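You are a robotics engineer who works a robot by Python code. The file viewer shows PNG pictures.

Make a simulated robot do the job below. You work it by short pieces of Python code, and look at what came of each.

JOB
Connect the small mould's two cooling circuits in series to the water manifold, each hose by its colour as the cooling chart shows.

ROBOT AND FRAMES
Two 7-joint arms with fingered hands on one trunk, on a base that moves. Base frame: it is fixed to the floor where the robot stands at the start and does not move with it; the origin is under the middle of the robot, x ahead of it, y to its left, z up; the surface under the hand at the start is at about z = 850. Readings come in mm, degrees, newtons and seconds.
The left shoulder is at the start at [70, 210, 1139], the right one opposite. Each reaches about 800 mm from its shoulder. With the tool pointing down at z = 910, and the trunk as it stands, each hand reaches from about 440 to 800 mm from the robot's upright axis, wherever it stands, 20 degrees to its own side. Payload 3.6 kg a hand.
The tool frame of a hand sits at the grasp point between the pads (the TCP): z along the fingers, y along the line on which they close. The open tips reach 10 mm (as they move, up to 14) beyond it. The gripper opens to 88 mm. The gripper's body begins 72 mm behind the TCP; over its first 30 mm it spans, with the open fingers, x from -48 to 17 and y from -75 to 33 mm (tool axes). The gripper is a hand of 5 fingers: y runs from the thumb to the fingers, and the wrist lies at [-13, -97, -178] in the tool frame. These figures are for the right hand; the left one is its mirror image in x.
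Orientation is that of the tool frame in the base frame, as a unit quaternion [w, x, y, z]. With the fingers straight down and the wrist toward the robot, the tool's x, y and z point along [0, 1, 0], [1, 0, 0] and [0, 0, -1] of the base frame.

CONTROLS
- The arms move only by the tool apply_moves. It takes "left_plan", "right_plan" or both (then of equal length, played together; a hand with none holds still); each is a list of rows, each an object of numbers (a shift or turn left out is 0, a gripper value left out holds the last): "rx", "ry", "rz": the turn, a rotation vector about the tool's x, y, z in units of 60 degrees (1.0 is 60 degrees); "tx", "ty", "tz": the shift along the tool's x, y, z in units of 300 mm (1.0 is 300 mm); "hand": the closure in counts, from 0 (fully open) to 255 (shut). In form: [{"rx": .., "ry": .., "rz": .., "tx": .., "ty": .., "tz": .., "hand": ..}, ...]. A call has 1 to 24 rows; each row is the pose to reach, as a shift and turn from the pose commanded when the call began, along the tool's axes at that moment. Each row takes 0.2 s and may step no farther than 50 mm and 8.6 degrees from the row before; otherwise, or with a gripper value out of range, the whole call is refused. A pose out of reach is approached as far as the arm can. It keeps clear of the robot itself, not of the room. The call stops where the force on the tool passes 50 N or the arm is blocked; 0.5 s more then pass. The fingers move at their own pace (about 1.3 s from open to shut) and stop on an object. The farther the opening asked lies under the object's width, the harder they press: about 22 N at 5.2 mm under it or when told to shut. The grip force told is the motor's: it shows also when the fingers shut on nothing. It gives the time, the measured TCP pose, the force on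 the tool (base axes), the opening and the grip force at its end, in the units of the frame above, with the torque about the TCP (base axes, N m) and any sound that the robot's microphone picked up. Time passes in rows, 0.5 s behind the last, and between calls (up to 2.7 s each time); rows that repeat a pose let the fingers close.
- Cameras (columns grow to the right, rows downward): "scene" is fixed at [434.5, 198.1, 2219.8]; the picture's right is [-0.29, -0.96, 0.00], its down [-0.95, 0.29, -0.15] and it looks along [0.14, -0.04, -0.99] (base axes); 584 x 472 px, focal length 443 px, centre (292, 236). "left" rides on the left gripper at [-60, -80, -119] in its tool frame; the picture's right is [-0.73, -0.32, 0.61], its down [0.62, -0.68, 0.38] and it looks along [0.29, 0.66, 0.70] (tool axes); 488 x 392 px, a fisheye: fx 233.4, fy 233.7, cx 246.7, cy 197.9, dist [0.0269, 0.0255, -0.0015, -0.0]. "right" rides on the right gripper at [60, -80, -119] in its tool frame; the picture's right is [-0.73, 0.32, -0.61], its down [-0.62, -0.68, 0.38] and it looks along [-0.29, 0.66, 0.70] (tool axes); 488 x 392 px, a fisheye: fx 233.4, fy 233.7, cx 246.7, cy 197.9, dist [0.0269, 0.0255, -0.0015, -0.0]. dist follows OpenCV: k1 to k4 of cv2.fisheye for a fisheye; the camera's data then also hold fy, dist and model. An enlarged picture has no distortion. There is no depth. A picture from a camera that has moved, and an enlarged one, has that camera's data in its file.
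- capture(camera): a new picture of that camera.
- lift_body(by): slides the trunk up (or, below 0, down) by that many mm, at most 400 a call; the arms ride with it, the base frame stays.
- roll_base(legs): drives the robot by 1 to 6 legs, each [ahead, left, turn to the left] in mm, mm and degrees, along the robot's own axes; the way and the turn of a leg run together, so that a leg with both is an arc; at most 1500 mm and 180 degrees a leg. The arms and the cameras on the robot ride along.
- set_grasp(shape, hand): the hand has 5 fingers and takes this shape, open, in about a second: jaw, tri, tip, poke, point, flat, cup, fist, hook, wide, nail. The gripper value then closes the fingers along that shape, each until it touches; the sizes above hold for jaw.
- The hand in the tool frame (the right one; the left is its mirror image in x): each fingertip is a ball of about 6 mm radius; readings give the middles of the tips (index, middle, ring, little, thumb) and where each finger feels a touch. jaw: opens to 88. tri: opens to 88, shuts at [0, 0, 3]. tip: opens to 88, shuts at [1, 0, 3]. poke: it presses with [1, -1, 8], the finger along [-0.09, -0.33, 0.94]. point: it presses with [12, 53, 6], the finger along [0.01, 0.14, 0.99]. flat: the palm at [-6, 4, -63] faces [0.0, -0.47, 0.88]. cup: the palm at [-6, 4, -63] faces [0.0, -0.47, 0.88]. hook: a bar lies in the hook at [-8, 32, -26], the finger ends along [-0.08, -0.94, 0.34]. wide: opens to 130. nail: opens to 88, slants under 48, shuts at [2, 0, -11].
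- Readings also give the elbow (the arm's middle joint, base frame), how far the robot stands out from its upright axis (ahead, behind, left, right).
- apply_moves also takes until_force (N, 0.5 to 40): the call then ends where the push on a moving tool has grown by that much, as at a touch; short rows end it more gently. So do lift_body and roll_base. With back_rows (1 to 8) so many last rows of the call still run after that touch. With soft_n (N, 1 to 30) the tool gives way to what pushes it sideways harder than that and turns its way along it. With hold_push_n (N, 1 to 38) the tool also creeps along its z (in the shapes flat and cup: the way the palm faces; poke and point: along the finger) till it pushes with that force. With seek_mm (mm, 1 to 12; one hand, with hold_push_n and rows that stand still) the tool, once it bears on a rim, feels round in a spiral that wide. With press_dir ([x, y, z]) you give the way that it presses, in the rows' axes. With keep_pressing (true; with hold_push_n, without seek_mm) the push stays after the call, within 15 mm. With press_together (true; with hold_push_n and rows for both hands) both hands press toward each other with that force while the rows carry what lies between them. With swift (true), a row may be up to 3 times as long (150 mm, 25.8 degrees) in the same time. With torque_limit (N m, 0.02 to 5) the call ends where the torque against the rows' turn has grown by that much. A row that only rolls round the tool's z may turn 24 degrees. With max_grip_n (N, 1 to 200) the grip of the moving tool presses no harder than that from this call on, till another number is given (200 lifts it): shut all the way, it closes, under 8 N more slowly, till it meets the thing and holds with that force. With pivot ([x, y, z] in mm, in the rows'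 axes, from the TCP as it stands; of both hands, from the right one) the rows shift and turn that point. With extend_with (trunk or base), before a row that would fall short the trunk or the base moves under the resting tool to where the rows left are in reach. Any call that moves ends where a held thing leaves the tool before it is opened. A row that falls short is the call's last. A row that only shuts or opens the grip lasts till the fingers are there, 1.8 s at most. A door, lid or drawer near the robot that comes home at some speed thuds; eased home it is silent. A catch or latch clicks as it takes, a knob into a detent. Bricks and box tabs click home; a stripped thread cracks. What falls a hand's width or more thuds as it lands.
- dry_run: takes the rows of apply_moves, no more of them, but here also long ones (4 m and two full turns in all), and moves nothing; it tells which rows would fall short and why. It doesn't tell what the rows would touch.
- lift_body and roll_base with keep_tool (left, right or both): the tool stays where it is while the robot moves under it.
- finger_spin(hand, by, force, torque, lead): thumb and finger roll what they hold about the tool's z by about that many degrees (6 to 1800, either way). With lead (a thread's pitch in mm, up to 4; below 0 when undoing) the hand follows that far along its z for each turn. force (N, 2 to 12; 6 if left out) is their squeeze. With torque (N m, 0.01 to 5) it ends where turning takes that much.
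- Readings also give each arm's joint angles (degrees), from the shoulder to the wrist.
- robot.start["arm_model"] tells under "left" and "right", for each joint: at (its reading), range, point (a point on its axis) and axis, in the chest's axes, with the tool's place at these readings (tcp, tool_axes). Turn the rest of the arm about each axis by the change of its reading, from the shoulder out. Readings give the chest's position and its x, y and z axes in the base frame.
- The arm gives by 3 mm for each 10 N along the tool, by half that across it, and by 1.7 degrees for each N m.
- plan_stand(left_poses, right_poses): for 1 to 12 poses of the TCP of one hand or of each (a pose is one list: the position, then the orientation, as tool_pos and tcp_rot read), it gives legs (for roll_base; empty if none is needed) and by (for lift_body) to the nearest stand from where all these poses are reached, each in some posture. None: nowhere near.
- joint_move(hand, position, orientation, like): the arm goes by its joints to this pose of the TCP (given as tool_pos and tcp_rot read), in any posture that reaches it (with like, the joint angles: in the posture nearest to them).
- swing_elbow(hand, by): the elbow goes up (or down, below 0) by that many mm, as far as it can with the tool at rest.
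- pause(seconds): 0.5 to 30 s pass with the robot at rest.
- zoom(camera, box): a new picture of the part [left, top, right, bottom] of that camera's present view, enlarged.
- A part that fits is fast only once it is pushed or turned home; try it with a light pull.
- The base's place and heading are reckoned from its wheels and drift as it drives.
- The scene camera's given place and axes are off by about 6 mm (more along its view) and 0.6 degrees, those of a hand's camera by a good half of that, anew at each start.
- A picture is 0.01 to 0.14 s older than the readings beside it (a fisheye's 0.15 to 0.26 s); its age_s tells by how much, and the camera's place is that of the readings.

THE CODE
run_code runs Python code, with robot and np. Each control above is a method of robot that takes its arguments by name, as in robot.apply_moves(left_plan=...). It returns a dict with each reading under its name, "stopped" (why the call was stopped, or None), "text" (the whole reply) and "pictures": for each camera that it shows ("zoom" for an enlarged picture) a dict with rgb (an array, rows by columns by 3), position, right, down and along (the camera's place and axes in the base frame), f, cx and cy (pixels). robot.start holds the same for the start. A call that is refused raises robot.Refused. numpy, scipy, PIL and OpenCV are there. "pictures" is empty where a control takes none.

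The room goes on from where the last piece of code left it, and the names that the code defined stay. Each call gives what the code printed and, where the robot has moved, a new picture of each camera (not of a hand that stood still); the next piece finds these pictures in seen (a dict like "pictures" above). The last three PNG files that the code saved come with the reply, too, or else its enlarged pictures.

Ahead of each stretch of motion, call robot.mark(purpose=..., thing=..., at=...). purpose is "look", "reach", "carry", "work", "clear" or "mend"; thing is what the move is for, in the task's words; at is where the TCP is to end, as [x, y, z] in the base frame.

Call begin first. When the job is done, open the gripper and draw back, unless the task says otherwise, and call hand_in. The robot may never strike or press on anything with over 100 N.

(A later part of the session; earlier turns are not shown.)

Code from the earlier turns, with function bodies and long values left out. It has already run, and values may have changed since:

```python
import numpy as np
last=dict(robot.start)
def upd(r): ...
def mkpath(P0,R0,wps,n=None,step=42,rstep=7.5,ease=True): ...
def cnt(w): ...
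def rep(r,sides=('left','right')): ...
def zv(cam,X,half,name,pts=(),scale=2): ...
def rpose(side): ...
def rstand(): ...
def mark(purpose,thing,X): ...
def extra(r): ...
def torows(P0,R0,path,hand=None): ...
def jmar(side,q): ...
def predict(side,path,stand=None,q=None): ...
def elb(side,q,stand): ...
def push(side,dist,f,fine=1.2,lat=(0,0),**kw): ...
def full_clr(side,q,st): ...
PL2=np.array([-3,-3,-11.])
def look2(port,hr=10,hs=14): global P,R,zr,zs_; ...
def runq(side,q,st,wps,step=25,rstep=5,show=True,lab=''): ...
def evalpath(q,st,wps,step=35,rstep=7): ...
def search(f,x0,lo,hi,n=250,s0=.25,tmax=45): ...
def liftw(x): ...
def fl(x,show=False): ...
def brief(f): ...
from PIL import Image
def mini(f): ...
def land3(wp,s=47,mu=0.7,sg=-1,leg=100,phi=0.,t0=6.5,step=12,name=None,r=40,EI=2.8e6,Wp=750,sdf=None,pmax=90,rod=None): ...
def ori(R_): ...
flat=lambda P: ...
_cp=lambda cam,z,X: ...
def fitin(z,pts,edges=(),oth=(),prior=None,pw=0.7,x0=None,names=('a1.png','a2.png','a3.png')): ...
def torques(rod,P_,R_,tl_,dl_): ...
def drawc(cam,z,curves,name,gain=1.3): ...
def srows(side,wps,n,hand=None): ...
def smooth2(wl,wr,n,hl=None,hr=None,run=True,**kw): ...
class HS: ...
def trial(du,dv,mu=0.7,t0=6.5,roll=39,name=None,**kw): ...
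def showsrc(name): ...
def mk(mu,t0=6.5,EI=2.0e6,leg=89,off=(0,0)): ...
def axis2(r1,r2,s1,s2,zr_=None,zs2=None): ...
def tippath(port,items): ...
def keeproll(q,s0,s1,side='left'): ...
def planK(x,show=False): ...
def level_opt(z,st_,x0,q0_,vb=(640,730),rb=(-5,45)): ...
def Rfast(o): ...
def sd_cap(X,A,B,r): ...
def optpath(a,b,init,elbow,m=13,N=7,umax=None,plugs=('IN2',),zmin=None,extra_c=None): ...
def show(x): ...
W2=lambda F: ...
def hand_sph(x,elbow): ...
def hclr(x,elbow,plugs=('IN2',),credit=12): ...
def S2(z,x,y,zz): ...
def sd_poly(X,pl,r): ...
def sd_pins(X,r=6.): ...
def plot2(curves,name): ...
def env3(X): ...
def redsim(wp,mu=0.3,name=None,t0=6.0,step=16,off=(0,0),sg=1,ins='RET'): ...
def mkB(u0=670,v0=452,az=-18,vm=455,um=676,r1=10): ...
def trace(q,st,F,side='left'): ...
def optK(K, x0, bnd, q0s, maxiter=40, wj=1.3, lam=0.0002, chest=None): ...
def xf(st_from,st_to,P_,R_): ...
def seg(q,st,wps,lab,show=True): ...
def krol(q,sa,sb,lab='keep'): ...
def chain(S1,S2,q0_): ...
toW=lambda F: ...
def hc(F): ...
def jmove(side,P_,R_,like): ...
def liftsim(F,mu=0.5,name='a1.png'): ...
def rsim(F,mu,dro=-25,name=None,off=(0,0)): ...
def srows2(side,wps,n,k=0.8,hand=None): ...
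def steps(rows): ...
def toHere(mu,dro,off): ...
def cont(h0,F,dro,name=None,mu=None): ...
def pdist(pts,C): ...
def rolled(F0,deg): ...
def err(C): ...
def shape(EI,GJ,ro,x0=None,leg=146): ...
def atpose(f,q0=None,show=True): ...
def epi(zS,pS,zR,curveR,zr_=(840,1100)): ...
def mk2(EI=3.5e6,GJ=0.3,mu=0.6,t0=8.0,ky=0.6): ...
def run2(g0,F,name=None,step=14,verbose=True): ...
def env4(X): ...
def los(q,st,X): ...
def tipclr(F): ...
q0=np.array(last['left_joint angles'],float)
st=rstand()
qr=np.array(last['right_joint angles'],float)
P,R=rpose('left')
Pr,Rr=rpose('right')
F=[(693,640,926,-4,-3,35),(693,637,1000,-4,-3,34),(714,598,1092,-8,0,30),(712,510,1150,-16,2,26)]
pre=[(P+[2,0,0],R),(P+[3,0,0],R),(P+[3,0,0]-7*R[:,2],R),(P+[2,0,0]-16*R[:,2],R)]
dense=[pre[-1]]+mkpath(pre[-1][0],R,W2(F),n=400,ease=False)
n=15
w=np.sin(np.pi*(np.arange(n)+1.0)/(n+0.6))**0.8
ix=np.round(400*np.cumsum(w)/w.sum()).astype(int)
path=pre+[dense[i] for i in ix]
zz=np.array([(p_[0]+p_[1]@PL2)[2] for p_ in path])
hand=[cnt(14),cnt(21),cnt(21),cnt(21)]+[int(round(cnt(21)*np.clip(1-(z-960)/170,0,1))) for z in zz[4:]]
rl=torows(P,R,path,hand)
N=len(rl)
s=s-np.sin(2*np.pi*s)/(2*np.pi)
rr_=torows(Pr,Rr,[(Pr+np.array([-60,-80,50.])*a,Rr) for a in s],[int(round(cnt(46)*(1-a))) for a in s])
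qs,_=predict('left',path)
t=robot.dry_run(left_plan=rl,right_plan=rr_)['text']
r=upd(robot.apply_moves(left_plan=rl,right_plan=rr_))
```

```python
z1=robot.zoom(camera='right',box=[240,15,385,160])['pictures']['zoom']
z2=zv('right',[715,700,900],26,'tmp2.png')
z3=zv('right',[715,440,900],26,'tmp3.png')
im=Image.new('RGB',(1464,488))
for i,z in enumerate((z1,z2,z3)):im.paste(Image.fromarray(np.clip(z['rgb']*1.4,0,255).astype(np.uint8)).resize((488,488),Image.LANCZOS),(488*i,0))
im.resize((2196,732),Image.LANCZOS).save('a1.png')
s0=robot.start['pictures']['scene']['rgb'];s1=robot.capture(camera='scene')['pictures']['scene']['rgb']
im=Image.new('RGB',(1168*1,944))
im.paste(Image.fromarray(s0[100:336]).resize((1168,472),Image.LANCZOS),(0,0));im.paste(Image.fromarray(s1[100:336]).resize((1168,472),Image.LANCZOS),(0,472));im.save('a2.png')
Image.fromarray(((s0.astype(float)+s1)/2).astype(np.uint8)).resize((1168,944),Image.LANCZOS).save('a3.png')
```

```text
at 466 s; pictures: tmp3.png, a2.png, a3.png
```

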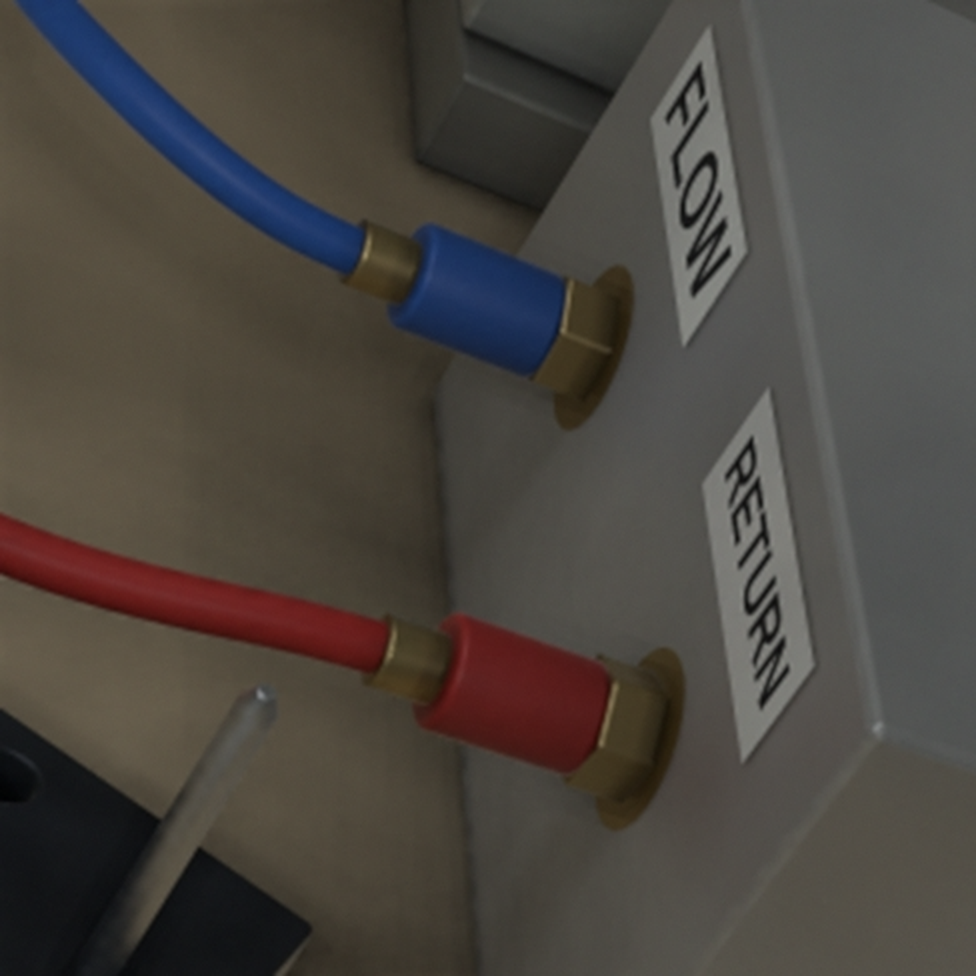

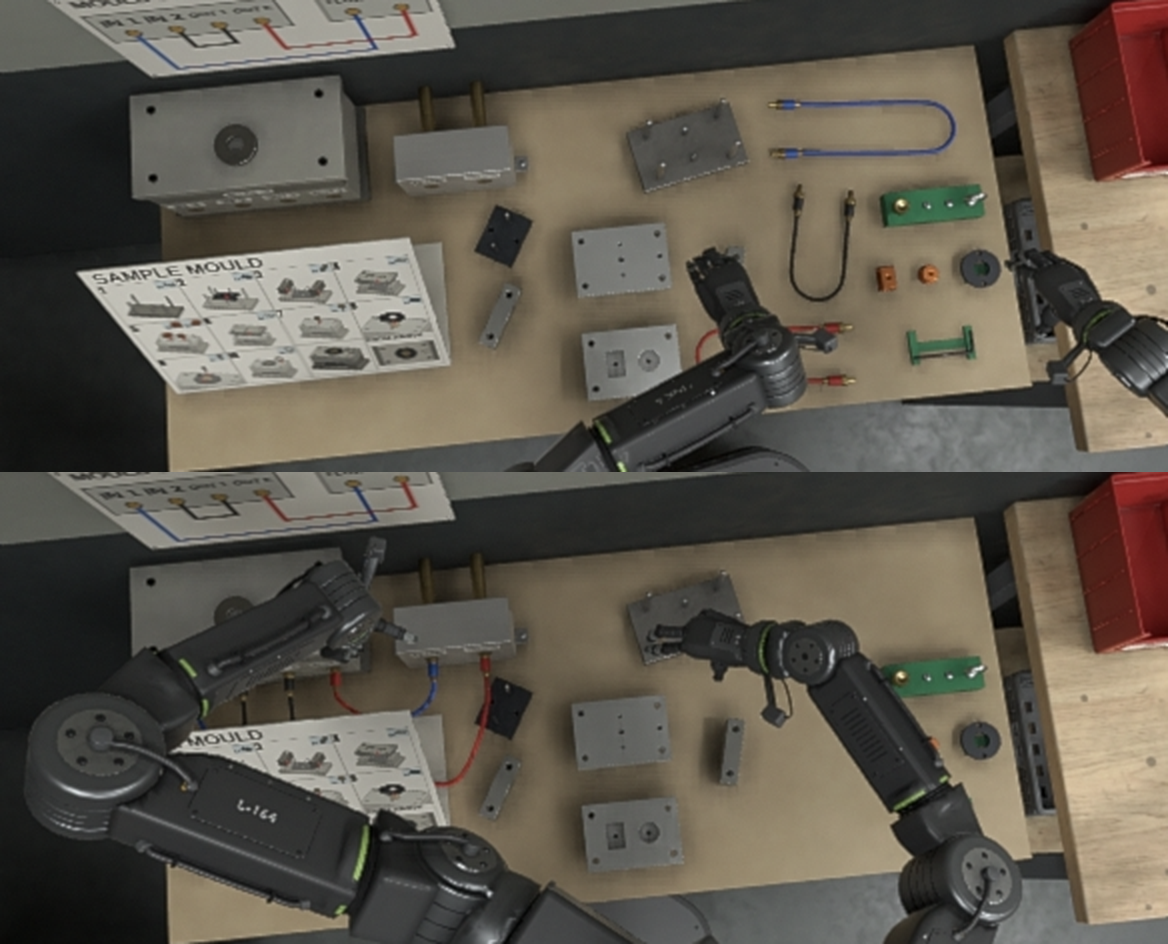

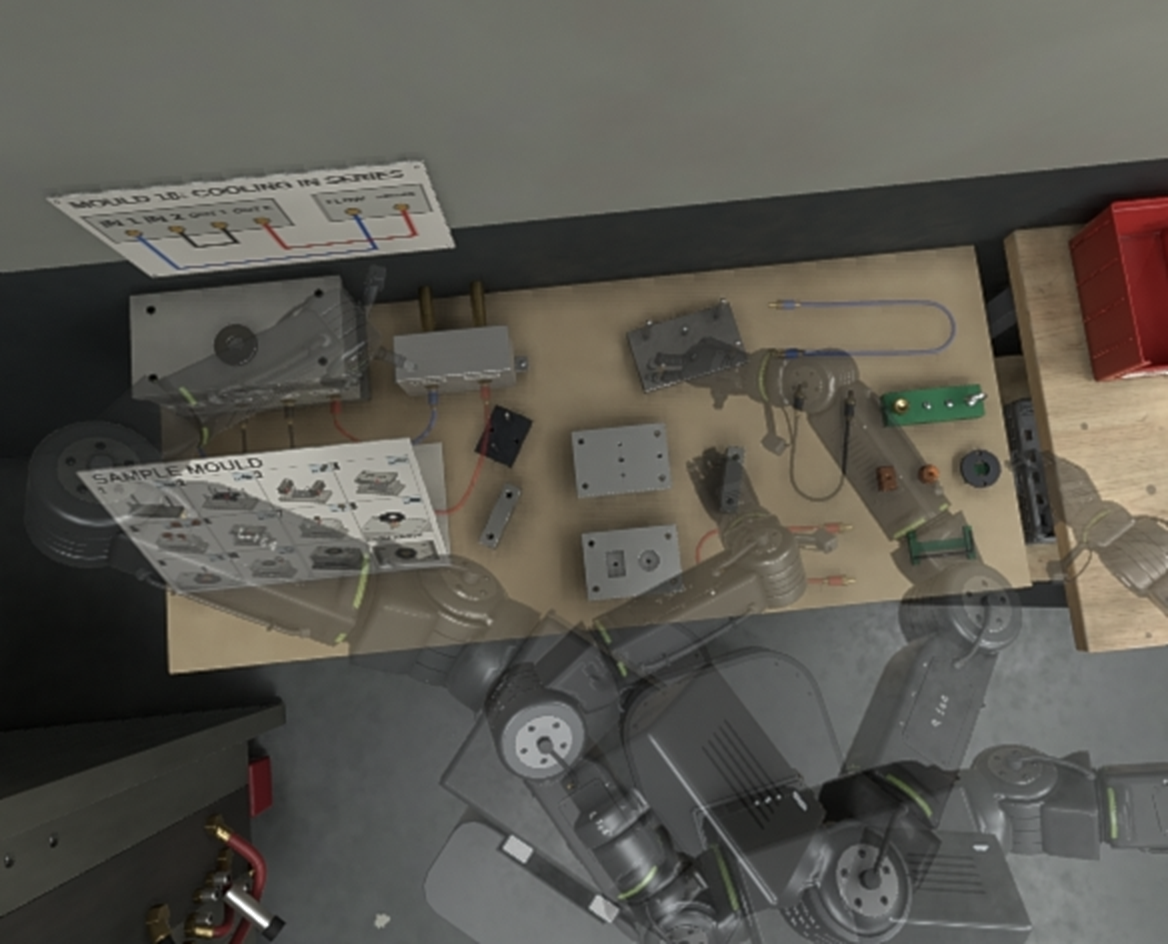

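```python
z1=robot.zoom(camera='right',box=[240,15,385,160])['pictures']['zoom']
Image.fromarray(np.clip(z1['rgb']*1.3,0,255).astype(np.uint8)).resize((976,976),Image.LANCZOS).save('b1.png')
z2=zv('right',[715,735,900],20,'b2.png')
```

```text
at 466 s; pictures: b1.png, b2.png
```

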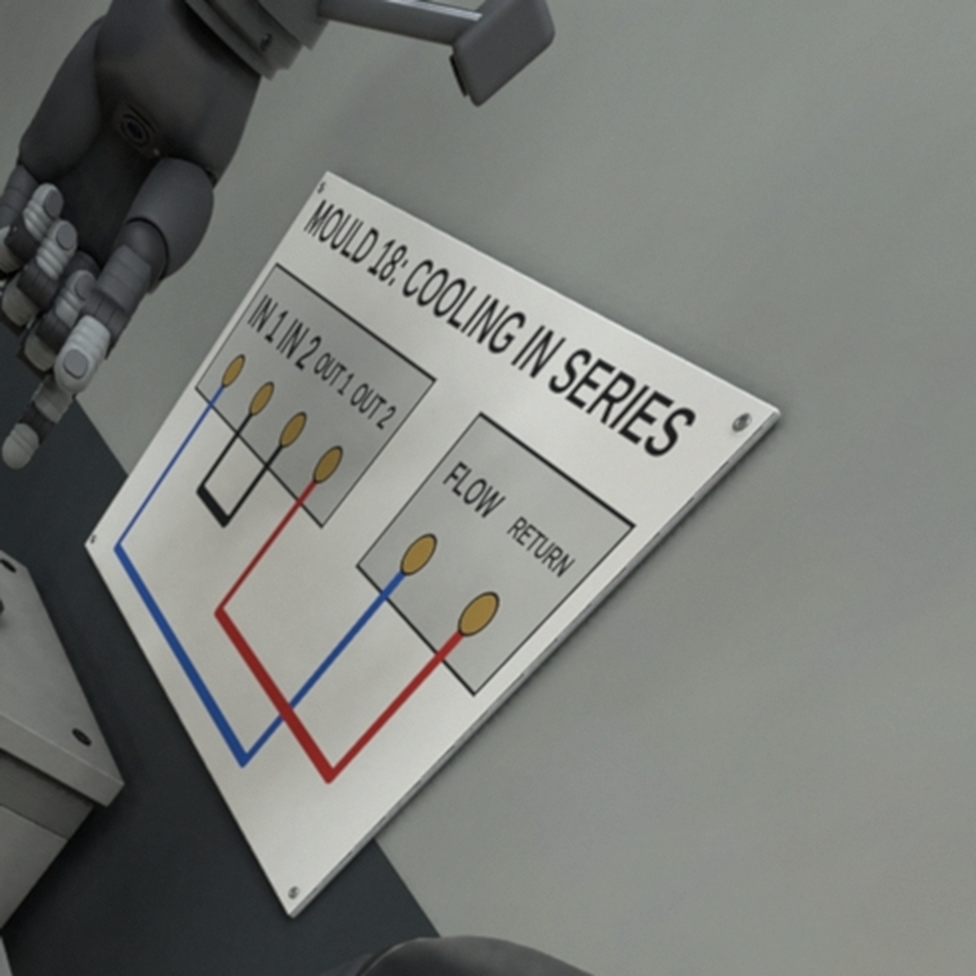

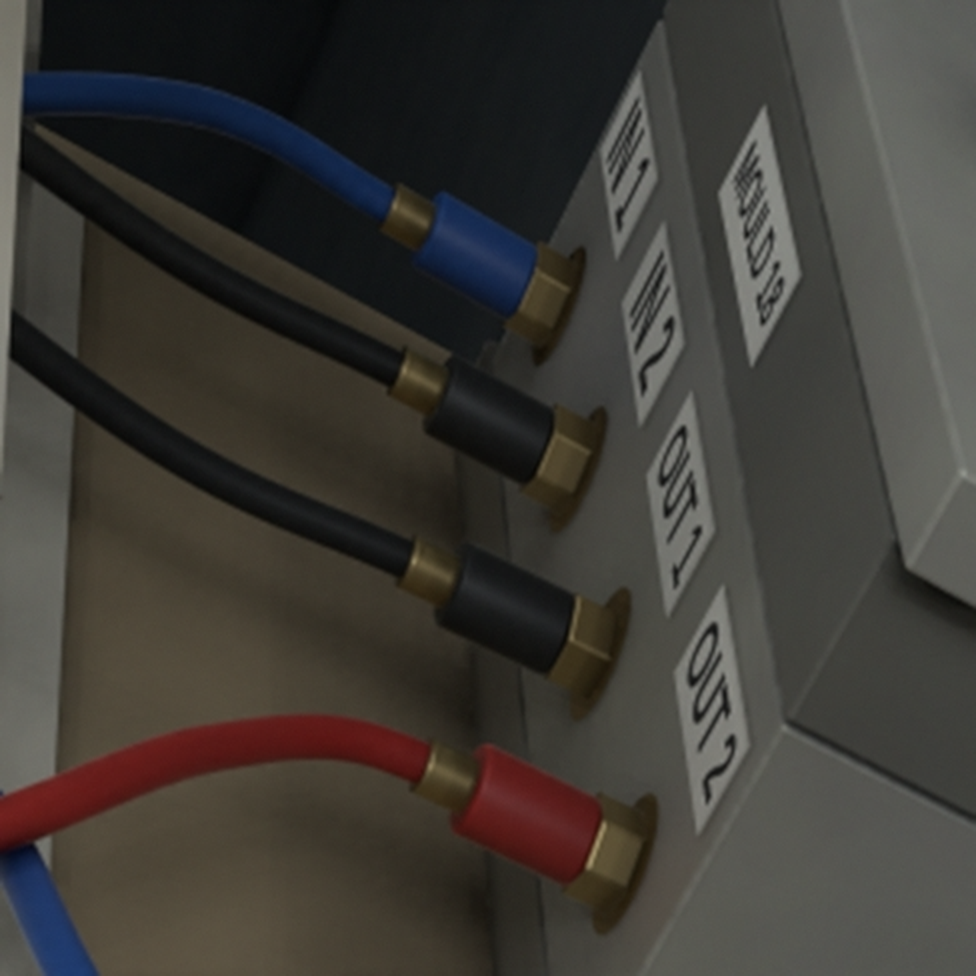

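Request:
hand_in()

```text
Handed in.
```

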